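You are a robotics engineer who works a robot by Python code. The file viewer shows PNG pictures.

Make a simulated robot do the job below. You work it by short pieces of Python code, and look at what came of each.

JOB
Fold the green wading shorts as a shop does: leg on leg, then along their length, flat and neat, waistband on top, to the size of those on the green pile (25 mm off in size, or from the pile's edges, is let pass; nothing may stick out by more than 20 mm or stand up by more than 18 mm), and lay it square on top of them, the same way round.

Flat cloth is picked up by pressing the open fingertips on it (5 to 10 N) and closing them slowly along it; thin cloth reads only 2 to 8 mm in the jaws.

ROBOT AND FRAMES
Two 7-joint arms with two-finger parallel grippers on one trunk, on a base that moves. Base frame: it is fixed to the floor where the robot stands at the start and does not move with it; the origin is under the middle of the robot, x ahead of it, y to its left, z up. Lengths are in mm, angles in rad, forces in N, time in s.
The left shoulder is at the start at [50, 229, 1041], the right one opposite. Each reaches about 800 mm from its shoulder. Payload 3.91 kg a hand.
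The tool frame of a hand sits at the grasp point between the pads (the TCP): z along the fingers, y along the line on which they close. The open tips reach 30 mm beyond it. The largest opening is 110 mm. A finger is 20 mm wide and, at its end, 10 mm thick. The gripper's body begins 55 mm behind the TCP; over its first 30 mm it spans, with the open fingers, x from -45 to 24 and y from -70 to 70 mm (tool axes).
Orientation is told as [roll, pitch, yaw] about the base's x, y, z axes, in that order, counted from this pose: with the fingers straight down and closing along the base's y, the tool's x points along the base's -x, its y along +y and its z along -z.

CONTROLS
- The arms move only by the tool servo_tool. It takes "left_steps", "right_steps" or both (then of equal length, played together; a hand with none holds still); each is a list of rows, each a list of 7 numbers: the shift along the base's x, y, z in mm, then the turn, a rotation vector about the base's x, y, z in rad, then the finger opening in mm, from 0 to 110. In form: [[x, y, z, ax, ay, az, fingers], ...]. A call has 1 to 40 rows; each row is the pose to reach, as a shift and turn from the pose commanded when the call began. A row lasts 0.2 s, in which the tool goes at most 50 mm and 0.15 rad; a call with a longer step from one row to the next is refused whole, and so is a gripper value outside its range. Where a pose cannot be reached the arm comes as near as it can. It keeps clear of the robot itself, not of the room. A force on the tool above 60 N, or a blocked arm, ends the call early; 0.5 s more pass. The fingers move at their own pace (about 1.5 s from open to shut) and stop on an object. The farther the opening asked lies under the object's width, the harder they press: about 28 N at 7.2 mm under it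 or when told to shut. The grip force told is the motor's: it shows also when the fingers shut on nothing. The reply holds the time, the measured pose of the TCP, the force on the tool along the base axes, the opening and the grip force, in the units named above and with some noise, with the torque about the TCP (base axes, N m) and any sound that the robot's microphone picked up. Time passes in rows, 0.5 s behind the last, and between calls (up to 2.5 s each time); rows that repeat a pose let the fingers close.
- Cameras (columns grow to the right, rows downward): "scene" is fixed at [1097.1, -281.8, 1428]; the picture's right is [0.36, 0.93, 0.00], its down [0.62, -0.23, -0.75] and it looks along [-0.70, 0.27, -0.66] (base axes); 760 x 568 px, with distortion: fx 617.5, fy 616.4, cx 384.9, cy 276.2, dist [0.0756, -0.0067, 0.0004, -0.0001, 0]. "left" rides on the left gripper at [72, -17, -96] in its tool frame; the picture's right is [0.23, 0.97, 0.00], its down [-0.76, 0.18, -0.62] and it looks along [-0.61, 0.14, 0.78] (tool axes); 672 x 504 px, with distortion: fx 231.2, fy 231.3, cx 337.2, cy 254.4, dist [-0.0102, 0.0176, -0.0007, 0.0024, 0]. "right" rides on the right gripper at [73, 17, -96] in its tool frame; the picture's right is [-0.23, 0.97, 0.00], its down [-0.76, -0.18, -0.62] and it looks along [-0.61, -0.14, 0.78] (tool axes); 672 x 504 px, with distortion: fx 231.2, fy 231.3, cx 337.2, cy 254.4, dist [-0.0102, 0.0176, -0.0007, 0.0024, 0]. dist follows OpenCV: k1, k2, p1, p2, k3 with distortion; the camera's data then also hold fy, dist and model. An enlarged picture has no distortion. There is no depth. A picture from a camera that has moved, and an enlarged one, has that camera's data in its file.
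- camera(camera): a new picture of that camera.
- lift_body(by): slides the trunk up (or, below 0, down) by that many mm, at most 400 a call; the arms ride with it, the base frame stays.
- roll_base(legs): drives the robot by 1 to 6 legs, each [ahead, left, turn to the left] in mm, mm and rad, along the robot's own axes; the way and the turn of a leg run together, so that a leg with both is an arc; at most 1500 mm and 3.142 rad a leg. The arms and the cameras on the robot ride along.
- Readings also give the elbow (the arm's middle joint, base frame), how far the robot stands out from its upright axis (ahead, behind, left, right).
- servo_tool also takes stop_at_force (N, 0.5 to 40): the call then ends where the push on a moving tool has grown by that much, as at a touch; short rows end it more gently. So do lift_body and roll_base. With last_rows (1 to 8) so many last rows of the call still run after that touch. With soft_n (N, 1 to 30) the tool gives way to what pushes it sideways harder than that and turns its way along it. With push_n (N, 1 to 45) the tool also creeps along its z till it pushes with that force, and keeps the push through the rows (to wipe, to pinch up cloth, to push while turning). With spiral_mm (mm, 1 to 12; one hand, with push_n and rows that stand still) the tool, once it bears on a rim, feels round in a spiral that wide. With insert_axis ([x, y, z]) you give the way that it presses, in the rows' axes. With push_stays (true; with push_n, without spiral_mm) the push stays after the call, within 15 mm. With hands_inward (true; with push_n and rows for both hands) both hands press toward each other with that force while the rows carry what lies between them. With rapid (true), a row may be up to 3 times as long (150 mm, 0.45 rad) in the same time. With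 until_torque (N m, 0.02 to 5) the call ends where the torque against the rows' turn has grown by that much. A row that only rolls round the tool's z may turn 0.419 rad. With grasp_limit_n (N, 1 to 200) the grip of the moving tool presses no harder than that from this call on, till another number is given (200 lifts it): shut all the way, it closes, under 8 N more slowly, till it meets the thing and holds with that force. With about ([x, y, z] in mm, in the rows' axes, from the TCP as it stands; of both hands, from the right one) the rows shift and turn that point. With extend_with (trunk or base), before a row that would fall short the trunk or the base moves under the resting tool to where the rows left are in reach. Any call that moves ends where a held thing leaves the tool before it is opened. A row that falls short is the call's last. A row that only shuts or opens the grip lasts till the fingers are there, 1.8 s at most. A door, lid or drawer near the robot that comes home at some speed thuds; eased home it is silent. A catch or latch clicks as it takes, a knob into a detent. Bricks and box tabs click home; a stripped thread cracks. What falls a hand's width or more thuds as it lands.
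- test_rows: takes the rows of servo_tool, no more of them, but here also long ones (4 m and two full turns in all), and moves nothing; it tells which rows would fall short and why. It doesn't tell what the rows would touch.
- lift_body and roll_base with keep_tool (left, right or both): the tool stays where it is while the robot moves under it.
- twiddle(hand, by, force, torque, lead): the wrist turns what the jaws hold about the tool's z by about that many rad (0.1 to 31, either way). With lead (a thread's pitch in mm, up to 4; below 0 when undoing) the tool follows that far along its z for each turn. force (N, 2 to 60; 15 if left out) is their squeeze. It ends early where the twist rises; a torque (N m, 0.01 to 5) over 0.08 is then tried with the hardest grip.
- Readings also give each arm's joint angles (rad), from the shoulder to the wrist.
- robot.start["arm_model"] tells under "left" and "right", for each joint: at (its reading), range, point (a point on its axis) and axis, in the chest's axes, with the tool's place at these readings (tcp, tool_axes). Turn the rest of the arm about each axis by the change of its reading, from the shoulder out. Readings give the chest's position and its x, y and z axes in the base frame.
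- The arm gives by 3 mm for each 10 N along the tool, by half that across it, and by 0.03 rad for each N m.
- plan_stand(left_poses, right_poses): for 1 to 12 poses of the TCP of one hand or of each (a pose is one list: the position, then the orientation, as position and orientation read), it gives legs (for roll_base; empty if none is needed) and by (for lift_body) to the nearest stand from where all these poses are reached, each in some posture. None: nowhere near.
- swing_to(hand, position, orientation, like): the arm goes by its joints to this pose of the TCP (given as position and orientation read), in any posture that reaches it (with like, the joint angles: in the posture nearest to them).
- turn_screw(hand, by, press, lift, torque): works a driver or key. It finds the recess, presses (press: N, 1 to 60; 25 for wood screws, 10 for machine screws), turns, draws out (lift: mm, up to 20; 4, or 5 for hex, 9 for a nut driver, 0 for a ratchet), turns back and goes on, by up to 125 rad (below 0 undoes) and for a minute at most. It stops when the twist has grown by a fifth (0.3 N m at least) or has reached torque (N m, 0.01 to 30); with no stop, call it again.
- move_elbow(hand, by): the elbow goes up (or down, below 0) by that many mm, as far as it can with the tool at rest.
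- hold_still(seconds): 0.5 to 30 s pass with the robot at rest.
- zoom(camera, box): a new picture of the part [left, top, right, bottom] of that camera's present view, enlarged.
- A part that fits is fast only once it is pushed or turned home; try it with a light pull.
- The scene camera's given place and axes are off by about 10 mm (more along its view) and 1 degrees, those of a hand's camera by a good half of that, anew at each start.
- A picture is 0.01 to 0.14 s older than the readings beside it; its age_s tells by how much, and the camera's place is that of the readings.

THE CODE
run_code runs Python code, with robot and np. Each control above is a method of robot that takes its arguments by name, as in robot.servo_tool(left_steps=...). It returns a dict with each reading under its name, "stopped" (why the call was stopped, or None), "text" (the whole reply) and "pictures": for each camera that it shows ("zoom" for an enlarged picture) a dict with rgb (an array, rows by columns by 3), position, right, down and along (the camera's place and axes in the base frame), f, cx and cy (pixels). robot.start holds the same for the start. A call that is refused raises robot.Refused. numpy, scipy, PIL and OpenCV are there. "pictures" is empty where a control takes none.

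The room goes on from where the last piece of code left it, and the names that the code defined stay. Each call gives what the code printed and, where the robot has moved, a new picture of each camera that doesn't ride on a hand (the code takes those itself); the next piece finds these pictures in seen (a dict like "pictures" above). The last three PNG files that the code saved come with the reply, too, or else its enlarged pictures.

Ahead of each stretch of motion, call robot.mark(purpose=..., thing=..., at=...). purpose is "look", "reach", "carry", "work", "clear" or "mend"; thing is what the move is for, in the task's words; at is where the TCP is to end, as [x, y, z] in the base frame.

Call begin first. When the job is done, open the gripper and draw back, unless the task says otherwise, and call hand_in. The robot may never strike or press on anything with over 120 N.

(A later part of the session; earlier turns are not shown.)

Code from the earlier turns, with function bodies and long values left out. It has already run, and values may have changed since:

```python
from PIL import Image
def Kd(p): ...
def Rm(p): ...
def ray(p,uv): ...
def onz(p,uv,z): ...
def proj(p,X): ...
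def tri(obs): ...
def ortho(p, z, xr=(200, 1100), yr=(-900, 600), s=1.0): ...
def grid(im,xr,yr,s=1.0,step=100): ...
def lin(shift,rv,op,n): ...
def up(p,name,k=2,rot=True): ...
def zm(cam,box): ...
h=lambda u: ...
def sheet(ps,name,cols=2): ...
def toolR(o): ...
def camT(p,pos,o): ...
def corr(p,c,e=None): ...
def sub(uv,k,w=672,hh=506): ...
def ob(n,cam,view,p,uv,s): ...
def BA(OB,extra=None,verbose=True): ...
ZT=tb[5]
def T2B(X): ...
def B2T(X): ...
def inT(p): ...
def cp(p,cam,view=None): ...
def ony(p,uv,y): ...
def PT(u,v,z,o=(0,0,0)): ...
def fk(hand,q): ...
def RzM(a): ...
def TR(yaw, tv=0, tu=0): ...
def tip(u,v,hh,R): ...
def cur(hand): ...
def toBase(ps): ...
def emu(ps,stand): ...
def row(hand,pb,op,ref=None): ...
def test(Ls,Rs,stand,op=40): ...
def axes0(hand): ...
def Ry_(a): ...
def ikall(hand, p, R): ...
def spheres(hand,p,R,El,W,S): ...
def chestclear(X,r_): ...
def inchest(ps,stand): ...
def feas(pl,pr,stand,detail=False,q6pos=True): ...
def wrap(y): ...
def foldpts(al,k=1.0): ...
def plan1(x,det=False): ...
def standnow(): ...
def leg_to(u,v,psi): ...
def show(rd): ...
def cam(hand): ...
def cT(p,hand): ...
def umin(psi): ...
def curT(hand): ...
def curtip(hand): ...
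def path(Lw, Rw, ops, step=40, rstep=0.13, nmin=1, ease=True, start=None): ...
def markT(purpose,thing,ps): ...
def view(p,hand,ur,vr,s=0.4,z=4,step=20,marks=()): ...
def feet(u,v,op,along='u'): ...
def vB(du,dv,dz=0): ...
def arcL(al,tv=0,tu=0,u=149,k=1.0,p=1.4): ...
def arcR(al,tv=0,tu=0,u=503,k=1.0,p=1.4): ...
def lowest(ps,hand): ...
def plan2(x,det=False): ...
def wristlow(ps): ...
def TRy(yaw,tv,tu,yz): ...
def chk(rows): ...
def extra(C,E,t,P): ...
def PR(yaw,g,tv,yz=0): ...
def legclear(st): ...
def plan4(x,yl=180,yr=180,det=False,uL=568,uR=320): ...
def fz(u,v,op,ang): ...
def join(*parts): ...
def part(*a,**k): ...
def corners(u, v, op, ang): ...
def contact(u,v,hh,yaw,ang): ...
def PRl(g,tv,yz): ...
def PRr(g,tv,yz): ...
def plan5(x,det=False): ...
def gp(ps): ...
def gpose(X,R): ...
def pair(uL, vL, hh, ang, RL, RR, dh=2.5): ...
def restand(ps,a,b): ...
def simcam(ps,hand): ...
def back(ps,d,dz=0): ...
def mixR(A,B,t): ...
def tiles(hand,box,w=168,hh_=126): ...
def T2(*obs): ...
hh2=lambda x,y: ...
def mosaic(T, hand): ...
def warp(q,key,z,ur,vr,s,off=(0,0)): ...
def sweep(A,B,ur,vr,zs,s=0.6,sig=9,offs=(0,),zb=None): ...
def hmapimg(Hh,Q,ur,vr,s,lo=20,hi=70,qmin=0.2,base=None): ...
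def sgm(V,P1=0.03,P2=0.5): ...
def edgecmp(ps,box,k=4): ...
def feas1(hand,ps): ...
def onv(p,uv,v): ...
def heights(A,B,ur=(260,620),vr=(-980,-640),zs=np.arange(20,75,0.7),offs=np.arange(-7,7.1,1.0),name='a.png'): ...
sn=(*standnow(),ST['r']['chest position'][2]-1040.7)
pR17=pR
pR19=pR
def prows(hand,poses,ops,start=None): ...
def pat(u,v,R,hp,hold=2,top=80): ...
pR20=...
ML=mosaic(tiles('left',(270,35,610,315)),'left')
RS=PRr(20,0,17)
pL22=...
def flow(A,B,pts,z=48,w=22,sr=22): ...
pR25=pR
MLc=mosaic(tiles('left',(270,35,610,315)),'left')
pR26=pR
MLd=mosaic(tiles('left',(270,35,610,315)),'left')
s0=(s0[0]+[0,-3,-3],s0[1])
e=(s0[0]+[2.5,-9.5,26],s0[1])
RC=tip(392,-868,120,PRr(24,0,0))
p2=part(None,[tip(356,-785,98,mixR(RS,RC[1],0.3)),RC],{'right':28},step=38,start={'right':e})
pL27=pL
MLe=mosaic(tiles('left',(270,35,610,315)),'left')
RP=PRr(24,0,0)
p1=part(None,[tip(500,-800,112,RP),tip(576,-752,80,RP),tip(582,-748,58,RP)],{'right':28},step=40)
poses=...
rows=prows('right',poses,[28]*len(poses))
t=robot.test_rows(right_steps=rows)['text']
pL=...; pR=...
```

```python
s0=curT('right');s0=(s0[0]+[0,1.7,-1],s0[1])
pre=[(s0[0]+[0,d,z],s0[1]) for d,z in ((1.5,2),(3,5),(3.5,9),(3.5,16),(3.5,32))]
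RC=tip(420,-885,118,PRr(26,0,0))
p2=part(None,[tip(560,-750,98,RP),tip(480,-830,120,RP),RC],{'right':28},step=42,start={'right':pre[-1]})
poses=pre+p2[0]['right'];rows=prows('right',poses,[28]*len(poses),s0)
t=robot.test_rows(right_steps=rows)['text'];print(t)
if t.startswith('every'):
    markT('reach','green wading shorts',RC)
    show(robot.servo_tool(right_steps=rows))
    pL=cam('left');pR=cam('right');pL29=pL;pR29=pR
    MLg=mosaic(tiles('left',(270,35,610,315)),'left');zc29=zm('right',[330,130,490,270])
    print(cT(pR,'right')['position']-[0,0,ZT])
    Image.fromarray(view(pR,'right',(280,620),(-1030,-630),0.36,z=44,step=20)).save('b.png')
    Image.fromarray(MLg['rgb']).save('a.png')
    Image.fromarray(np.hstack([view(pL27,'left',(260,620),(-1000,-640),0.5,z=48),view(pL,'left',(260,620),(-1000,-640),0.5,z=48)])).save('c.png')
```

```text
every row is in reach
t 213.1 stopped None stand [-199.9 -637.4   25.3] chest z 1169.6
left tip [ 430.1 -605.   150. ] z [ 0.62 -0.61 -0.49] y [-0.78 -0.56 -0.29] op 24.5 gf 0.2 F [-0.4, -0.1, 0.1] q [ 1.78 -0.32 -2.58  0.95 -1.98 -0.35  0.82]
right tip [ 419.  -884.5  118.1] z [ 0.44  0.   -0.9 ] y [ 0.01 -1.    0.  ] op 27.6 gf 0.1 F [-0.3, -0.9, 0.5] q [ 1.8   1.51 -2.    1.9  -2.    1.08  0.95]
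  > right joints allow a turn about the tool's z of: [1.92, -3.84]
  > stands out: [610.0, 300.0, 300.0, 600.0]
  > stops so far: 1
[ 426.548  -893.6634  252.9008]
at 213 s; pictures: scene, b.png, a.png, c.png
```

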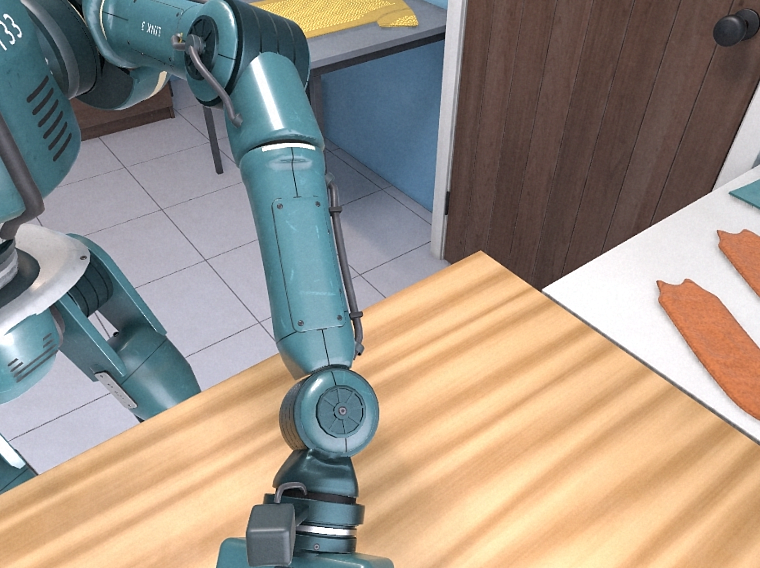

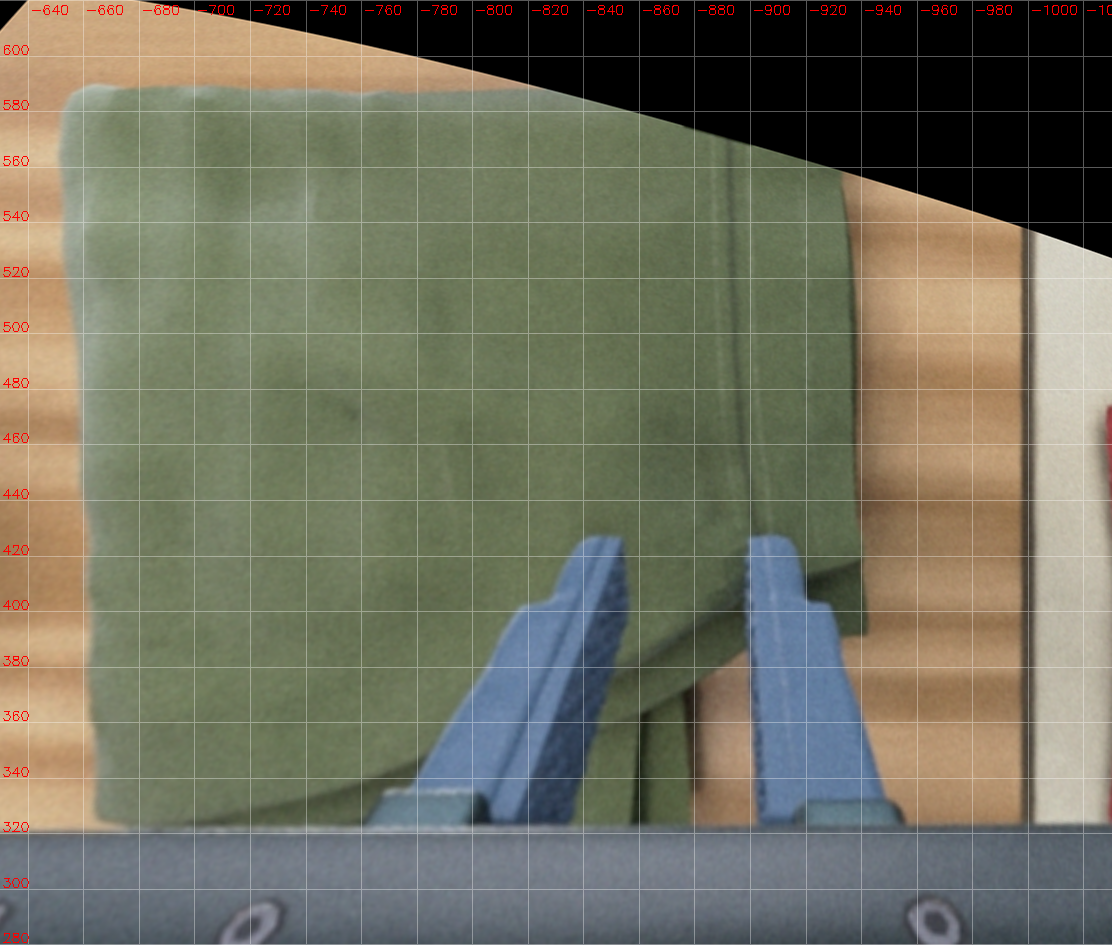

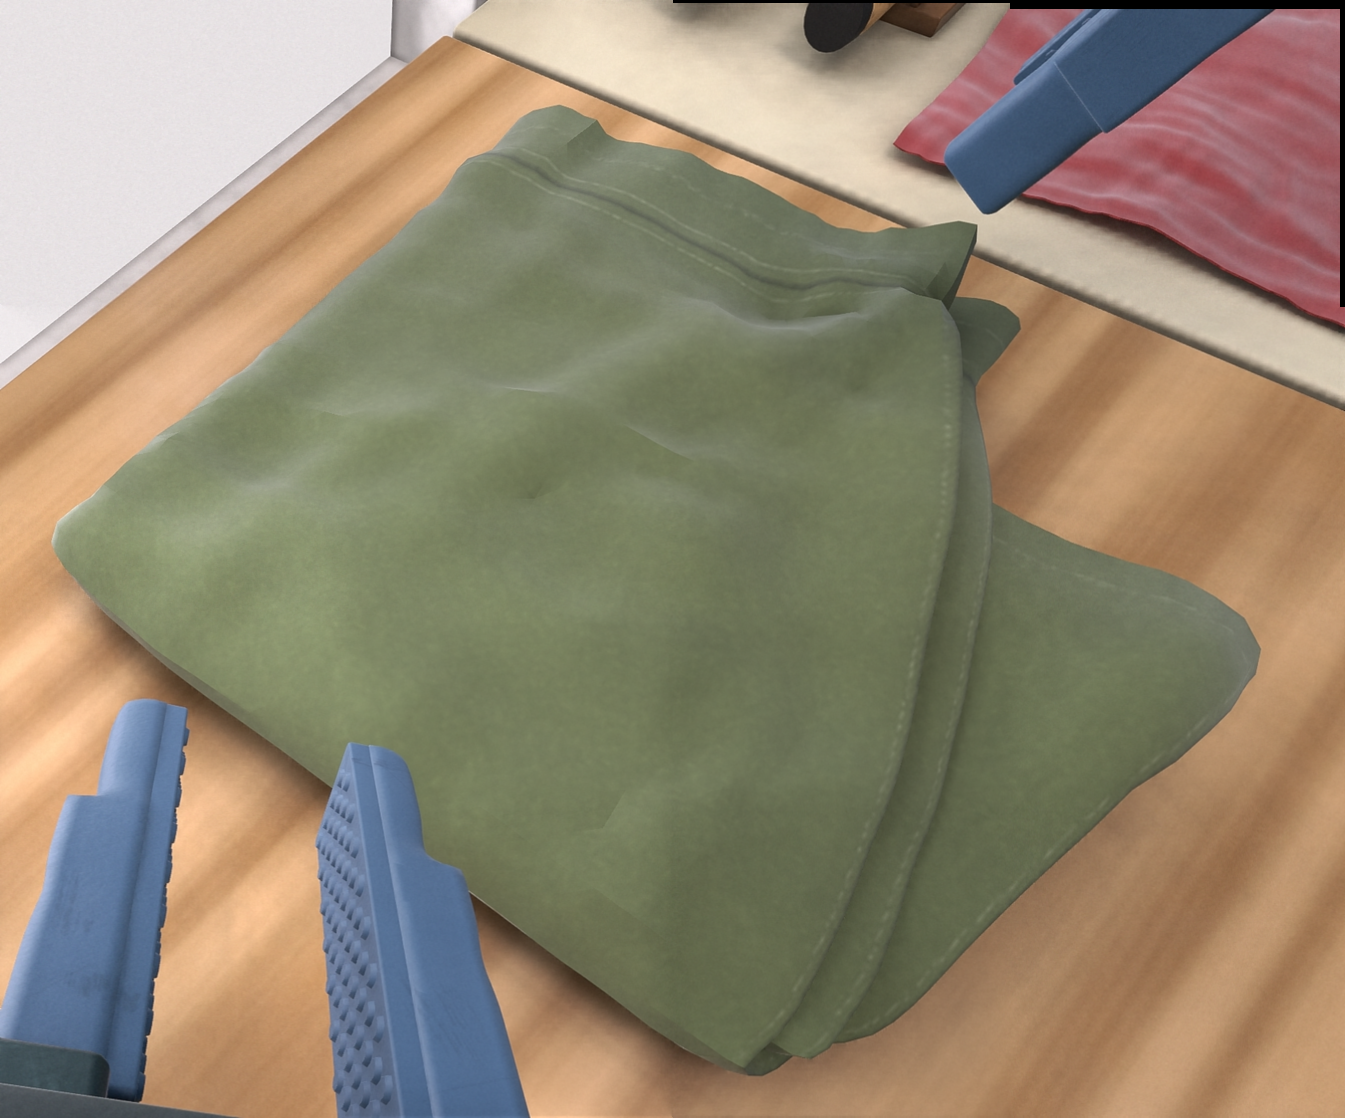

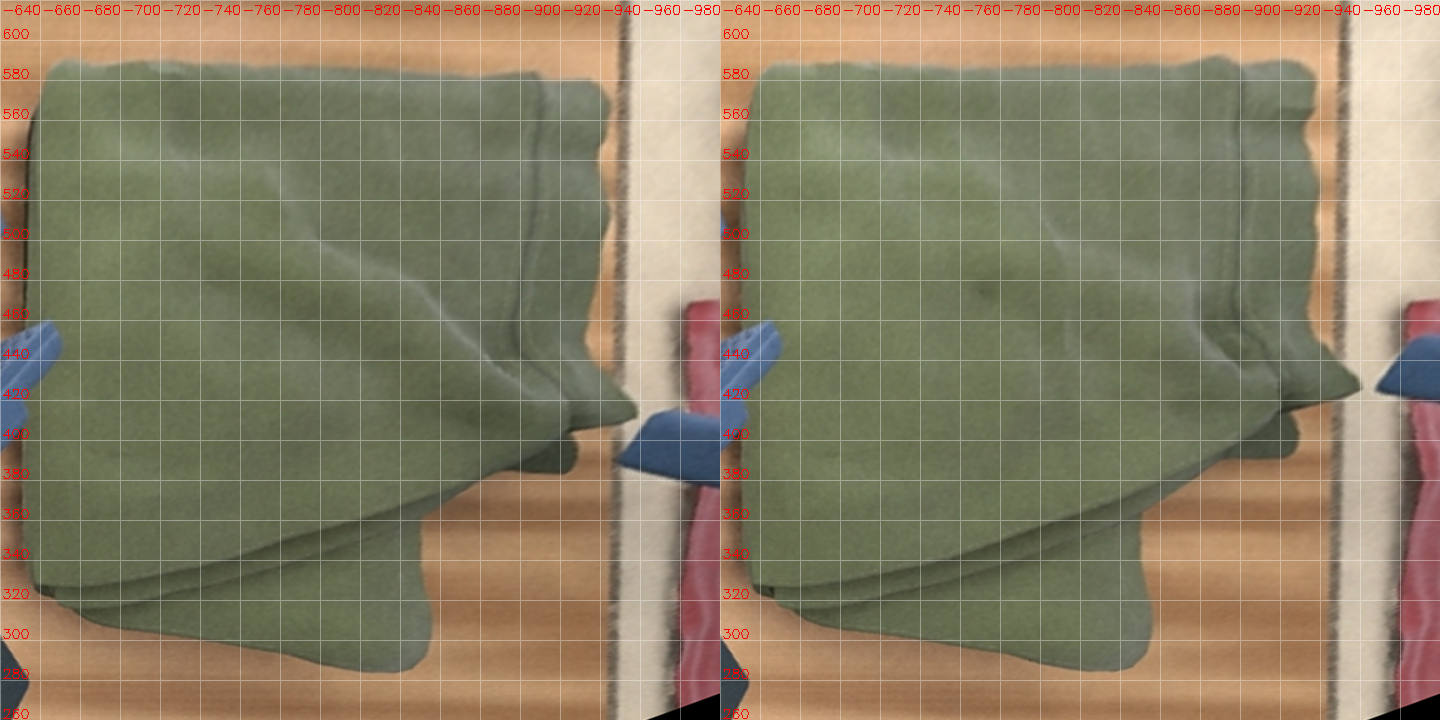

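```python
RA=PRr(10,0,14);RB=PRr(12,0,24)
p1=part(None,[tip(434,-906,92,mixR(curT('right')[1],RA,0.7)),tip(438,-911,72,RA)],{'right':[28,24,22]},step=30)
A=[tip(u,v,z,RA) for u,v,z in ((437,-911,59),(433,-912,48),(429,-913,40),(427,-913.5,35),(426.5,-913.5,32),(426.5,-913.5,32),(426.5,-913.5,32),(426.5,-913.5,44),(424,-908,68))]
B=[tip(408,-878,82,mixR(RA,RB,0.5))]+[tip(u,v,z,RB) for u,v,z in ((392,-846,76),(389,-842,60),(386,-843,46),(385,-843.5,37),(385,-843.5,34),(385,-843.5,34),(385,-843.5,46),(383,-842,70))]
RH=tip(315,-790,135,PRr(22,0,5))
p3=part(None,[tip(360,-825,105,mixR(RB,RH[1],0.4)),RH],{'right':[22,28,40]},step=38,start={'right':B[-1]})
poses=p1[0]['right']+A+B+p3[0]['right'];ops=p1[1]['right']+[22]*(len(A)+len(B))+p3[1]['right']
rows=prows('right',poses,ops)
print(len(rows),[round(feas(curT('left'),p,sn,q6pos=False)) for p in poses[::3]])
t=robot.test_rows(right_steps=rows)['text'];print(t)
if t.startswith('every'):
    markT('work','green wading shorts',RH)
    show(robot.servo_tool(right_steps=rows))
    pL=cam('left');pR=cam('right');pL30=pL;pR30=pR
    MLh=mosaic(tiles('left',(270,35,610,315)),'left')
    print(cT(pR,'right')['position']-[0,0,ZT])
    Image.fromarray(view(pR,'right',(240,560),(-1030,-630),0.36,z=40,step=20)).save('b.png')
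    Image.fromarray(MLh['rgb']).save('a.png');up(pR,'c.png',2)
```

```text
26 [44, 44, 44, 44, 44, 44, 44, 44, 44]
every row is in reach
t 218.9 stopped None stand [-199.9 -637.4   25.3] chest z 1168.0
left tip [ 430.2 -605.1  149.9] z [ 0.62 -0.61 -0.5 ] y [-0.78 -0.56 -0.29] op 24.5 gf 0.0 F [-0.5, -0.1, 0.0] q [ 1.79 -0.33 -2.58  0.95 -1.98 -0.35  0.82]
right tip [ 315.4 -790.5  135.7] z [ 0.37  0.03 -0.93] y [ 0.08 -1.    0.  ] op 40.6 gf 0.1 F [-0.3, -1.1, 0.5] q [ 1.86  1.44 -2.    2.27 -2.    1.31  1.27]
  > right joints allow a turn about the tool's z of: [1.745, -4.189]
  > stands out: [610.0, 300.0, 300.0, 600.0]
  > stops so far: 1
[ 333.3604 -798.0609  269.4919]
at 219 s; pictures: scene, b.png, a.png, c.png
```

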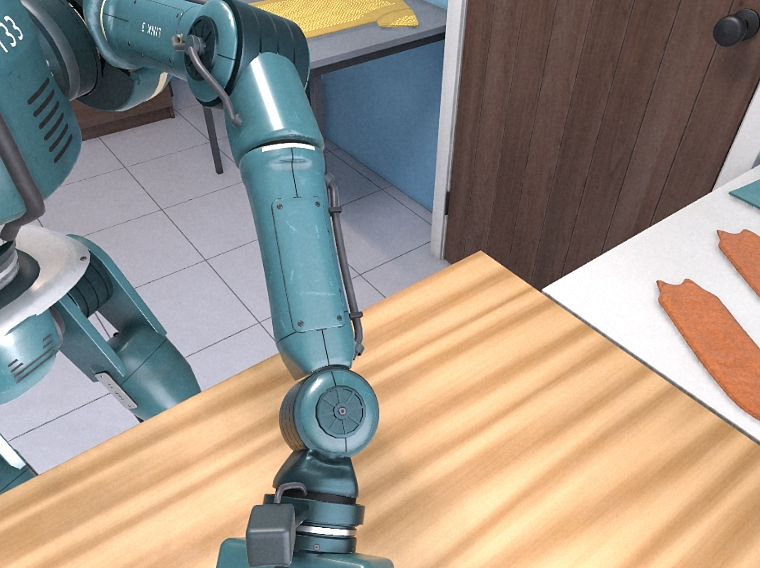

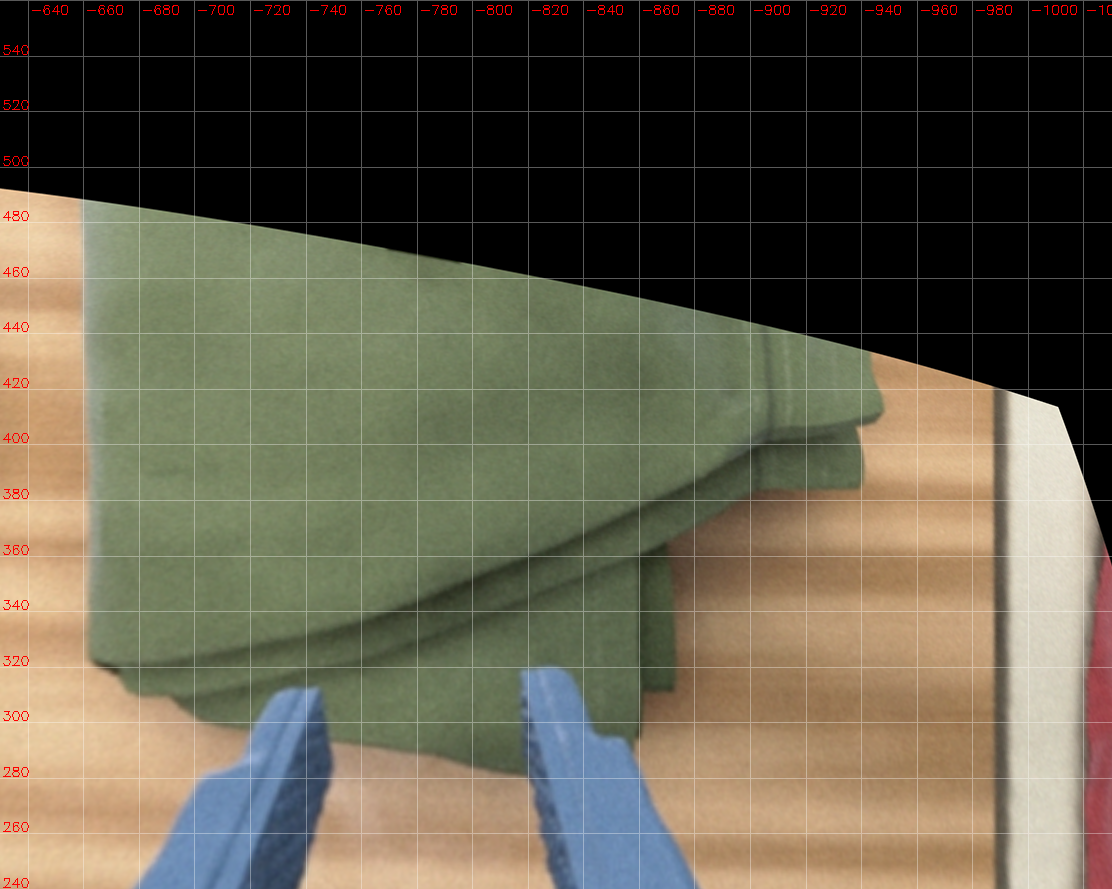

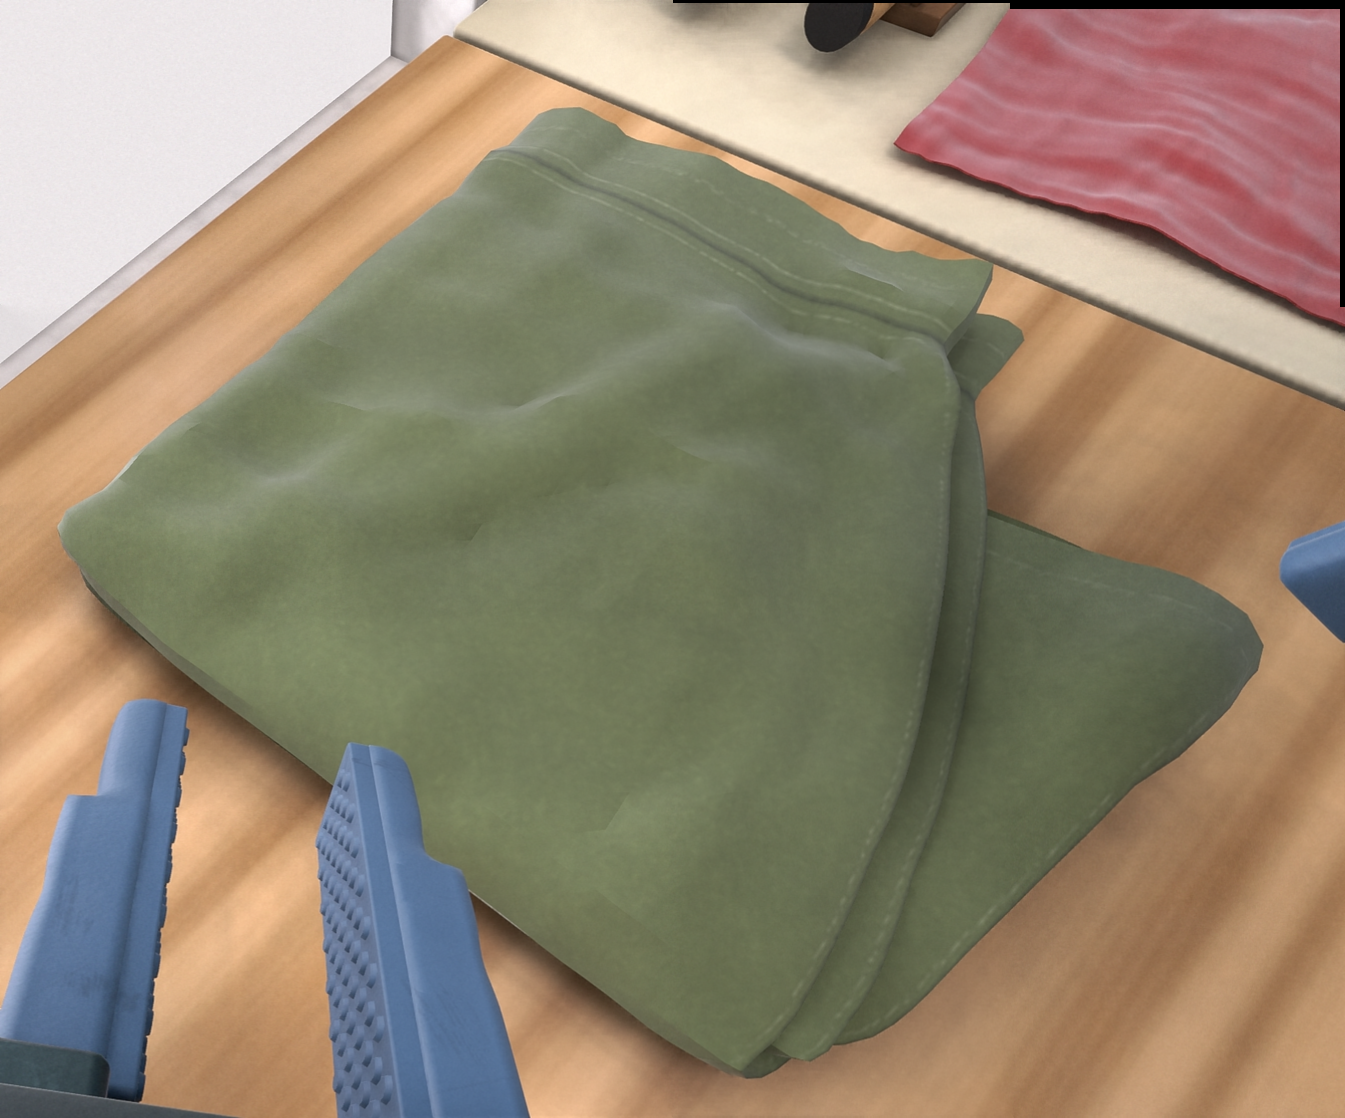

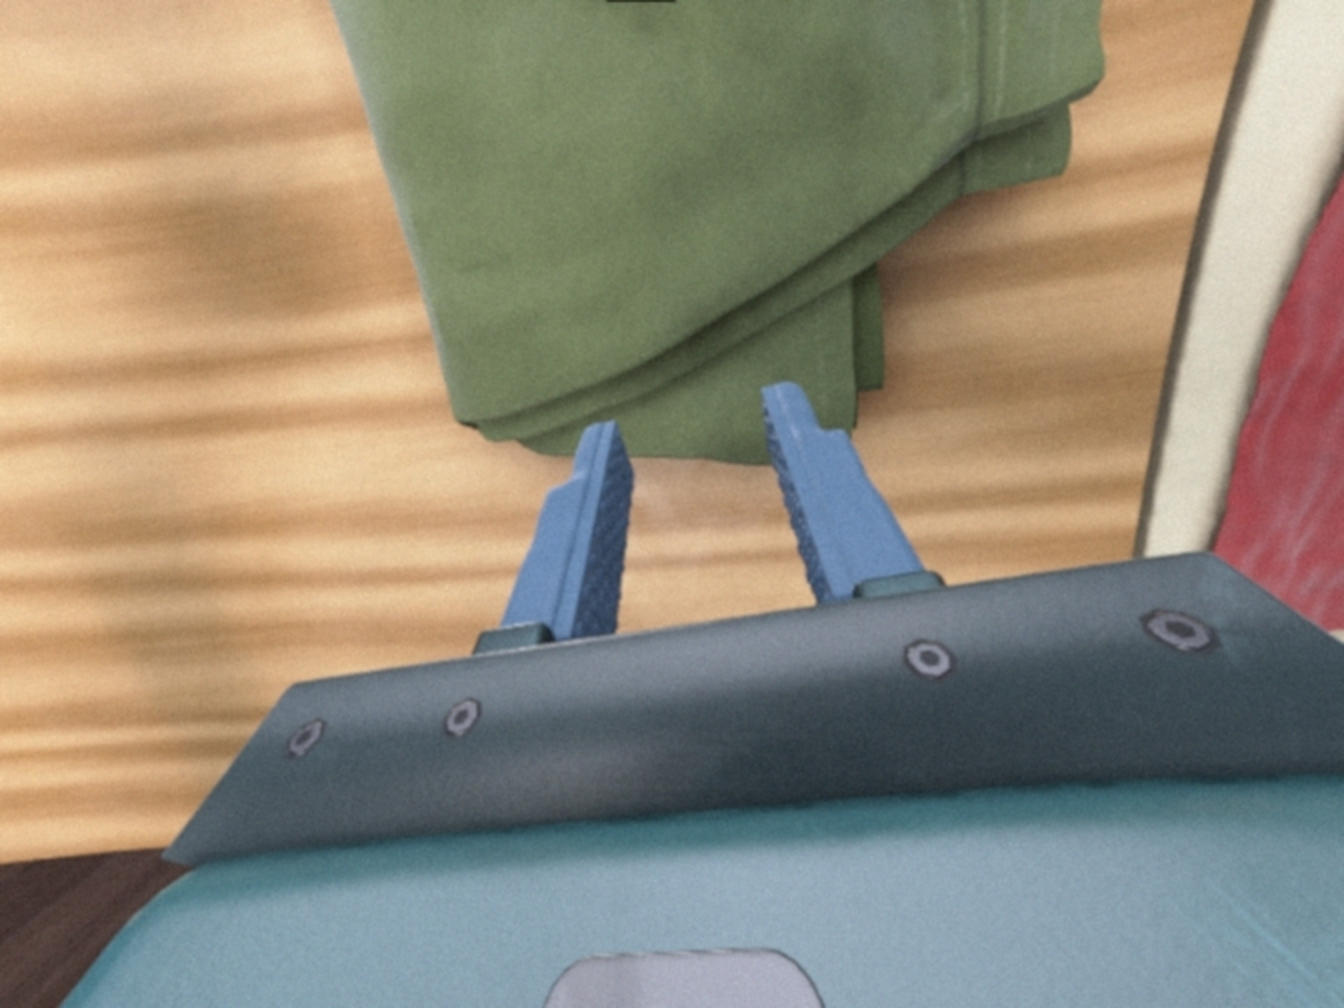

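```python
MRh=mosaic(tiles('right',(160,0,565,245)),'right')
for o in flow(MLg,MLh,[(u,v) for u in (350,450,550) for v in (-690,-830,-900)]): print(o)
H4,Q4=heights(MLh,MRh,ur=(260,620),vr=(-980,-640),zs=np.arange(14,72,0.7))
Image.fromarray(MRh['rgb']).save('b.png')
zh=zm('left',[520,160,610,228]);up(zh,'c.png',2)
```

```text
((350, -690), -0.8, 0.8, 0.68)
((350, -830), 0.0, 4.0, 0.72)
((350, -900), 0.0, -0.4, 0.89)
((450, -690), -0.8, -1.2, 0.86)
((450, -830), -6.0, -2.8, 0.65)
((450, -900), 2.4, -17.6, 0.32)
((550, -690), -0.8, -5.6, 0.48)
((550, -830), -5.2, -6.4, 0.78)
((550, -900), -6.4, -4.8, 0.94)
{-7.0: 2612.0, -6.0: 3017.0, -5.0: 2896.0, -4.0: 2811.0, -3.0: 4171.0, -2.0: 1600.0, -1.0: 1433.0, 0.0: 1371.0, 1.0: 1299.0, 2.0: 1280.0, 3.0: 1296.0, 4.0: 1317.0, 5.0: 1293.0, 6.0: 1235.0, 7.0: 1069.0}
[-2.9999 -0.0029 -0.0011]
at 219 s; pictures: a.png, b.png, c.png
```

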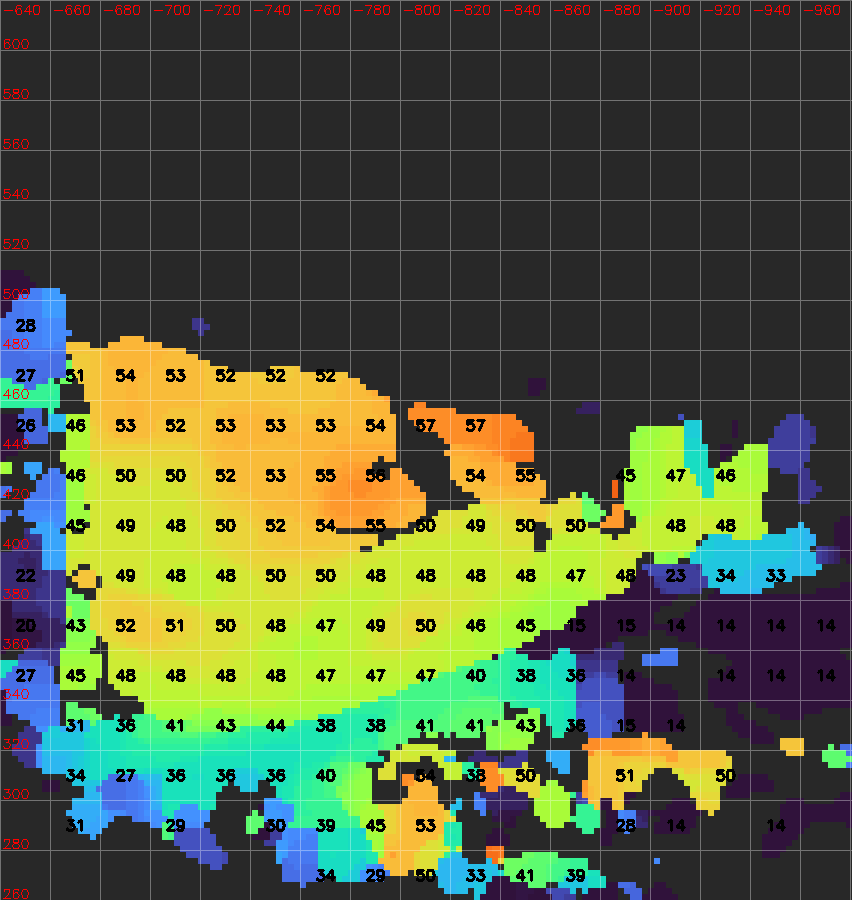

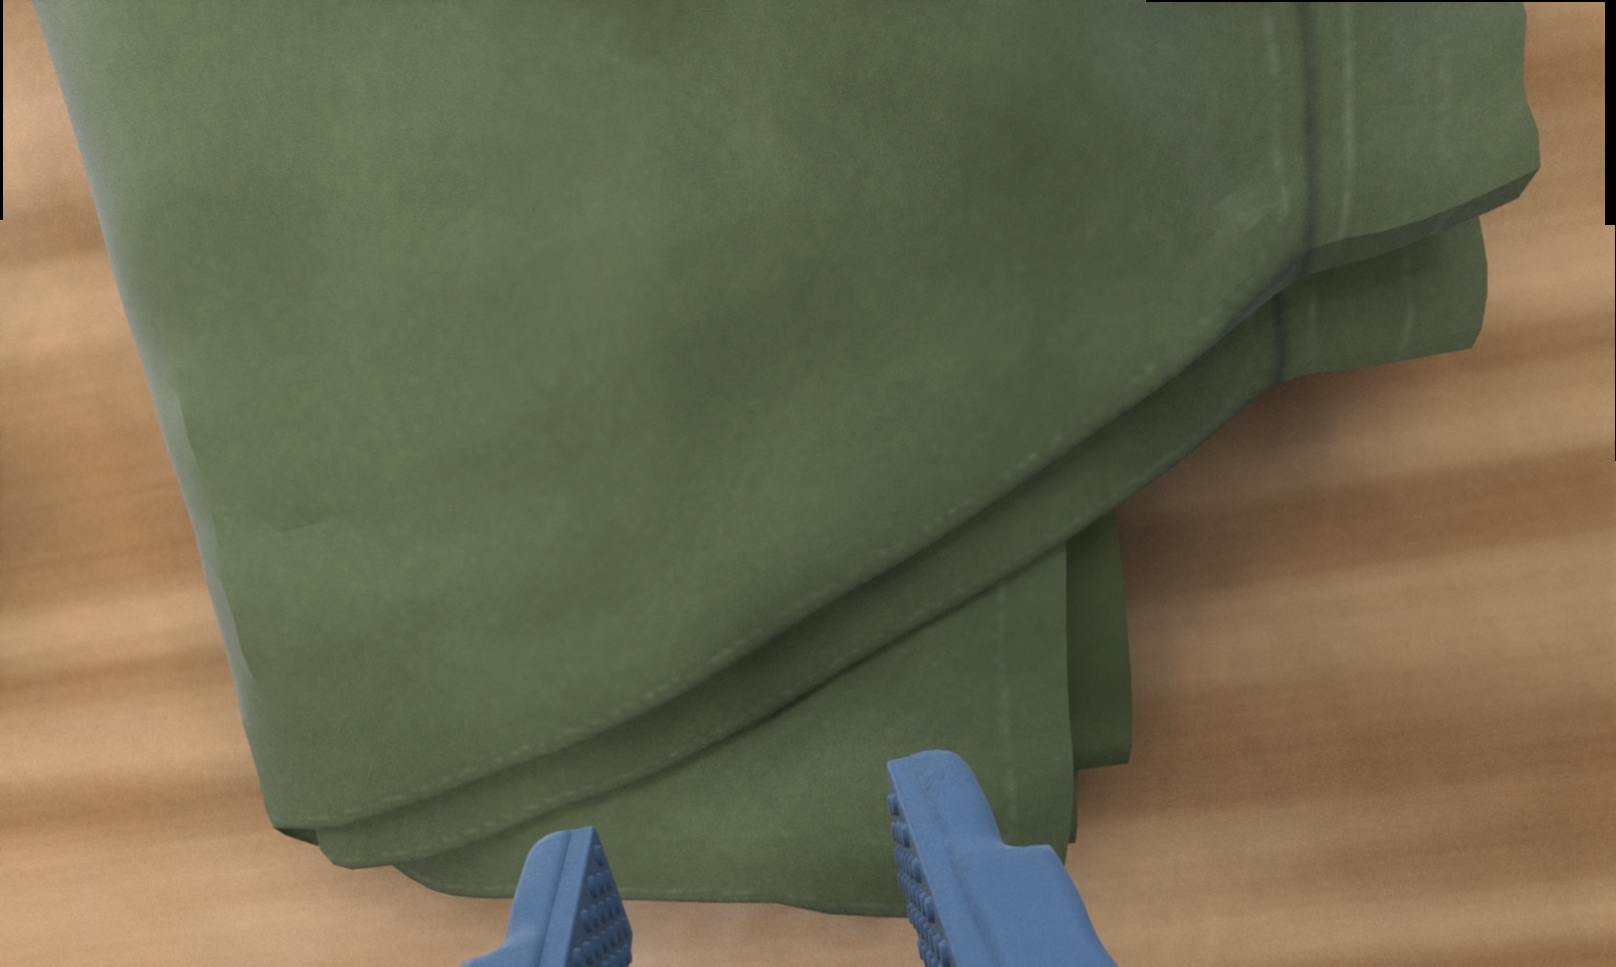

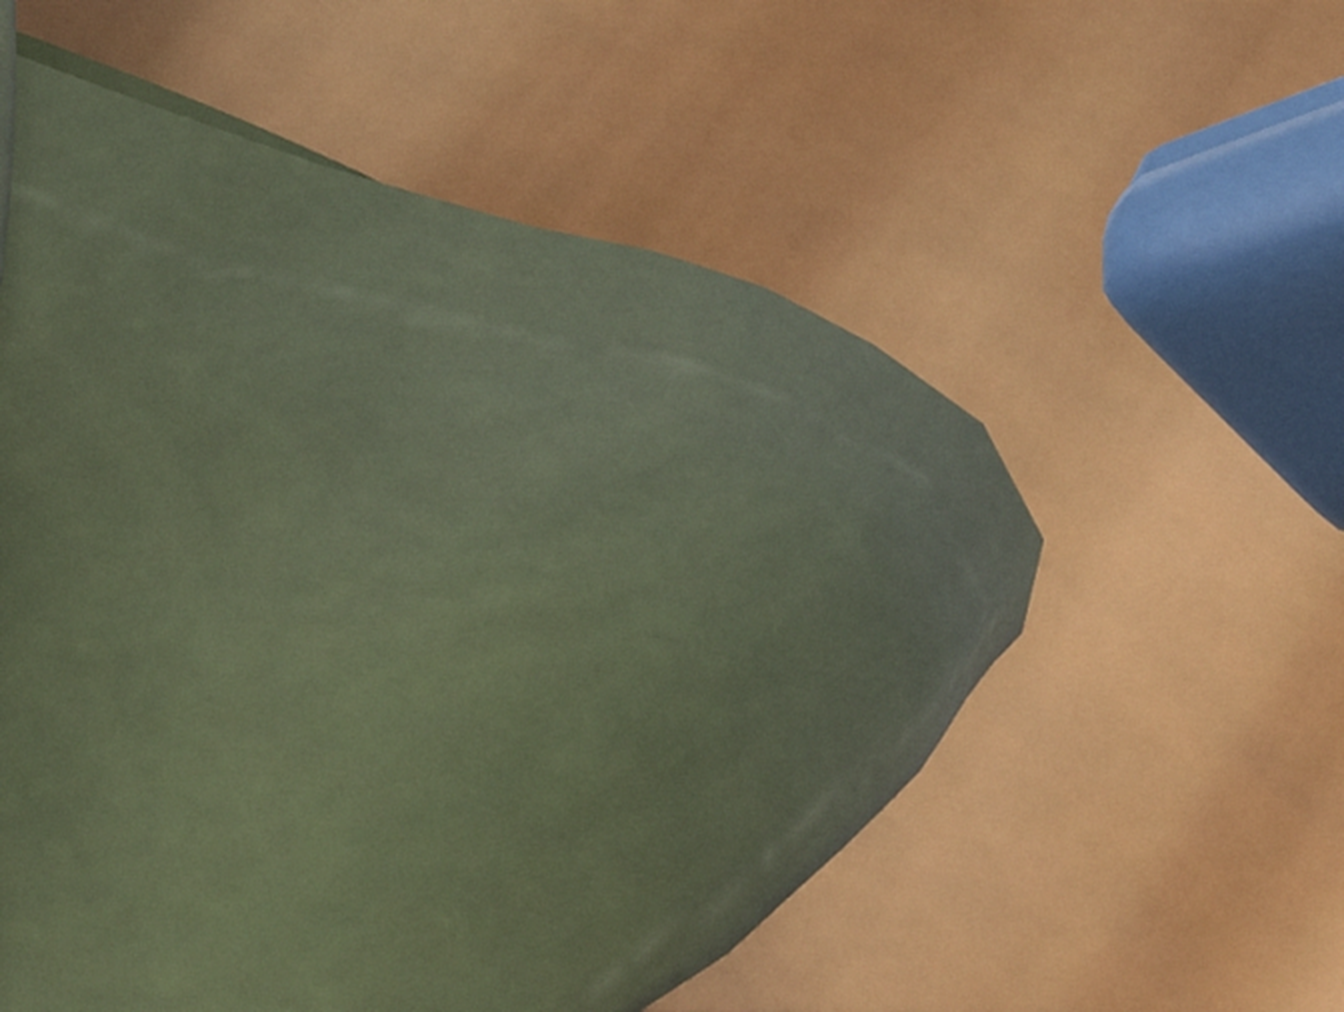

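```python
RA=PRr(15,0,-5);RP=PRr(24,0,0)
p1=part(None,[tip(300,-818,98,mixR(curT('right')[1],RA,0.7)),tip(294,-828,72,RA)],{'right':[40,28,22]},step=30)
A=[tip(u,-829,z,RA) for u,z in ((294,58),(296,46),(298,36),(300,29),(301,25),(301,25),(301,25),(301,38),(303,62))]
RG=tip(580,-812,92,RP)
p3=part(None,[tip(330,-826,100,RA),tip(450,-818,118,mixR(RA,RP,0.6)),RG],{'right':[22,24,28,28]},step=44,start={'right':A[-1]})
poses=p1[0]['right']+A+p3[0]['right'];ops=p1[1]['right']+[22]*len(A)+p3[1]['right']
rows=prows('right',poses,ops)
print(len(rows),[round(feas(curT('left'),p,sn,q6pos=False)) for p in poses[::3]])
t=robot.test_rows(right_steps=rows)['text'];print(t)
if t.startswith('every'):
    markT('work','green wading shorts',RG)
    show(robot.servo_tool(right_steps=rows))
    pL=cam('left');pR=cam('right');pL31=pL;pR31=pR
    MLi=mosaic(tiles('left',(270,35,610,315)),'left')
    print(cT(pR,'right')['position']-[0,0,ZT])
    Image.fromarray(np.vstack([view(p,'right',(520,620),(-980,-620),0.27,z=40,step=10) for p in (pR19,pR20,pR31)])).save('b.png')
    Image.fromarray(MLi['rgb']).save('a.png')
    Image.fromarray(np.hstack([view(pL30,'left',(260,620),(-1000,-640),0.5,z=40),view(pL,'left',(260,620),(-1000,-640),0.5,z=40)])).save('c.png')
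```

```text
21 [44, 44, 44, 44, 44, 44, 44]
every row is in reach
t 224.2 stopped None stand [-199.9 -637.4   25.3] chest z 1167.7
left tip [ 430.2 -605.1  150. ] z [ 0.62 -0.61 -0.5 ] y [-0.78 -0.56 -0.29] op 24.5 gf 0.1 F [-0.3, 0.0, 0.0] q [ 1.79 -0.33 -2.58  0.95 -1.98 -0.35  0.82]
right tip [ 580.4 -812.2   91.7] z [ 0.41  0.   -0.91] y [ 0. -1. -0.] op 27.6 gf 0.1 F [-0.5, -1.2, 0.6] q [ 1.6   0.89 -1.94  1.02 -1.64  0.94  0.66]
  > right joints allow a turn about the tool's z of: [2.269, -3.665]
  > stands out: [650.0, 300.0, 300.0, 530.0]
  > stops so far: 1
[ 591.7808 -821.658   226.4804]
at 224 s; pictures: scene, b.png, a.png, c.png
```

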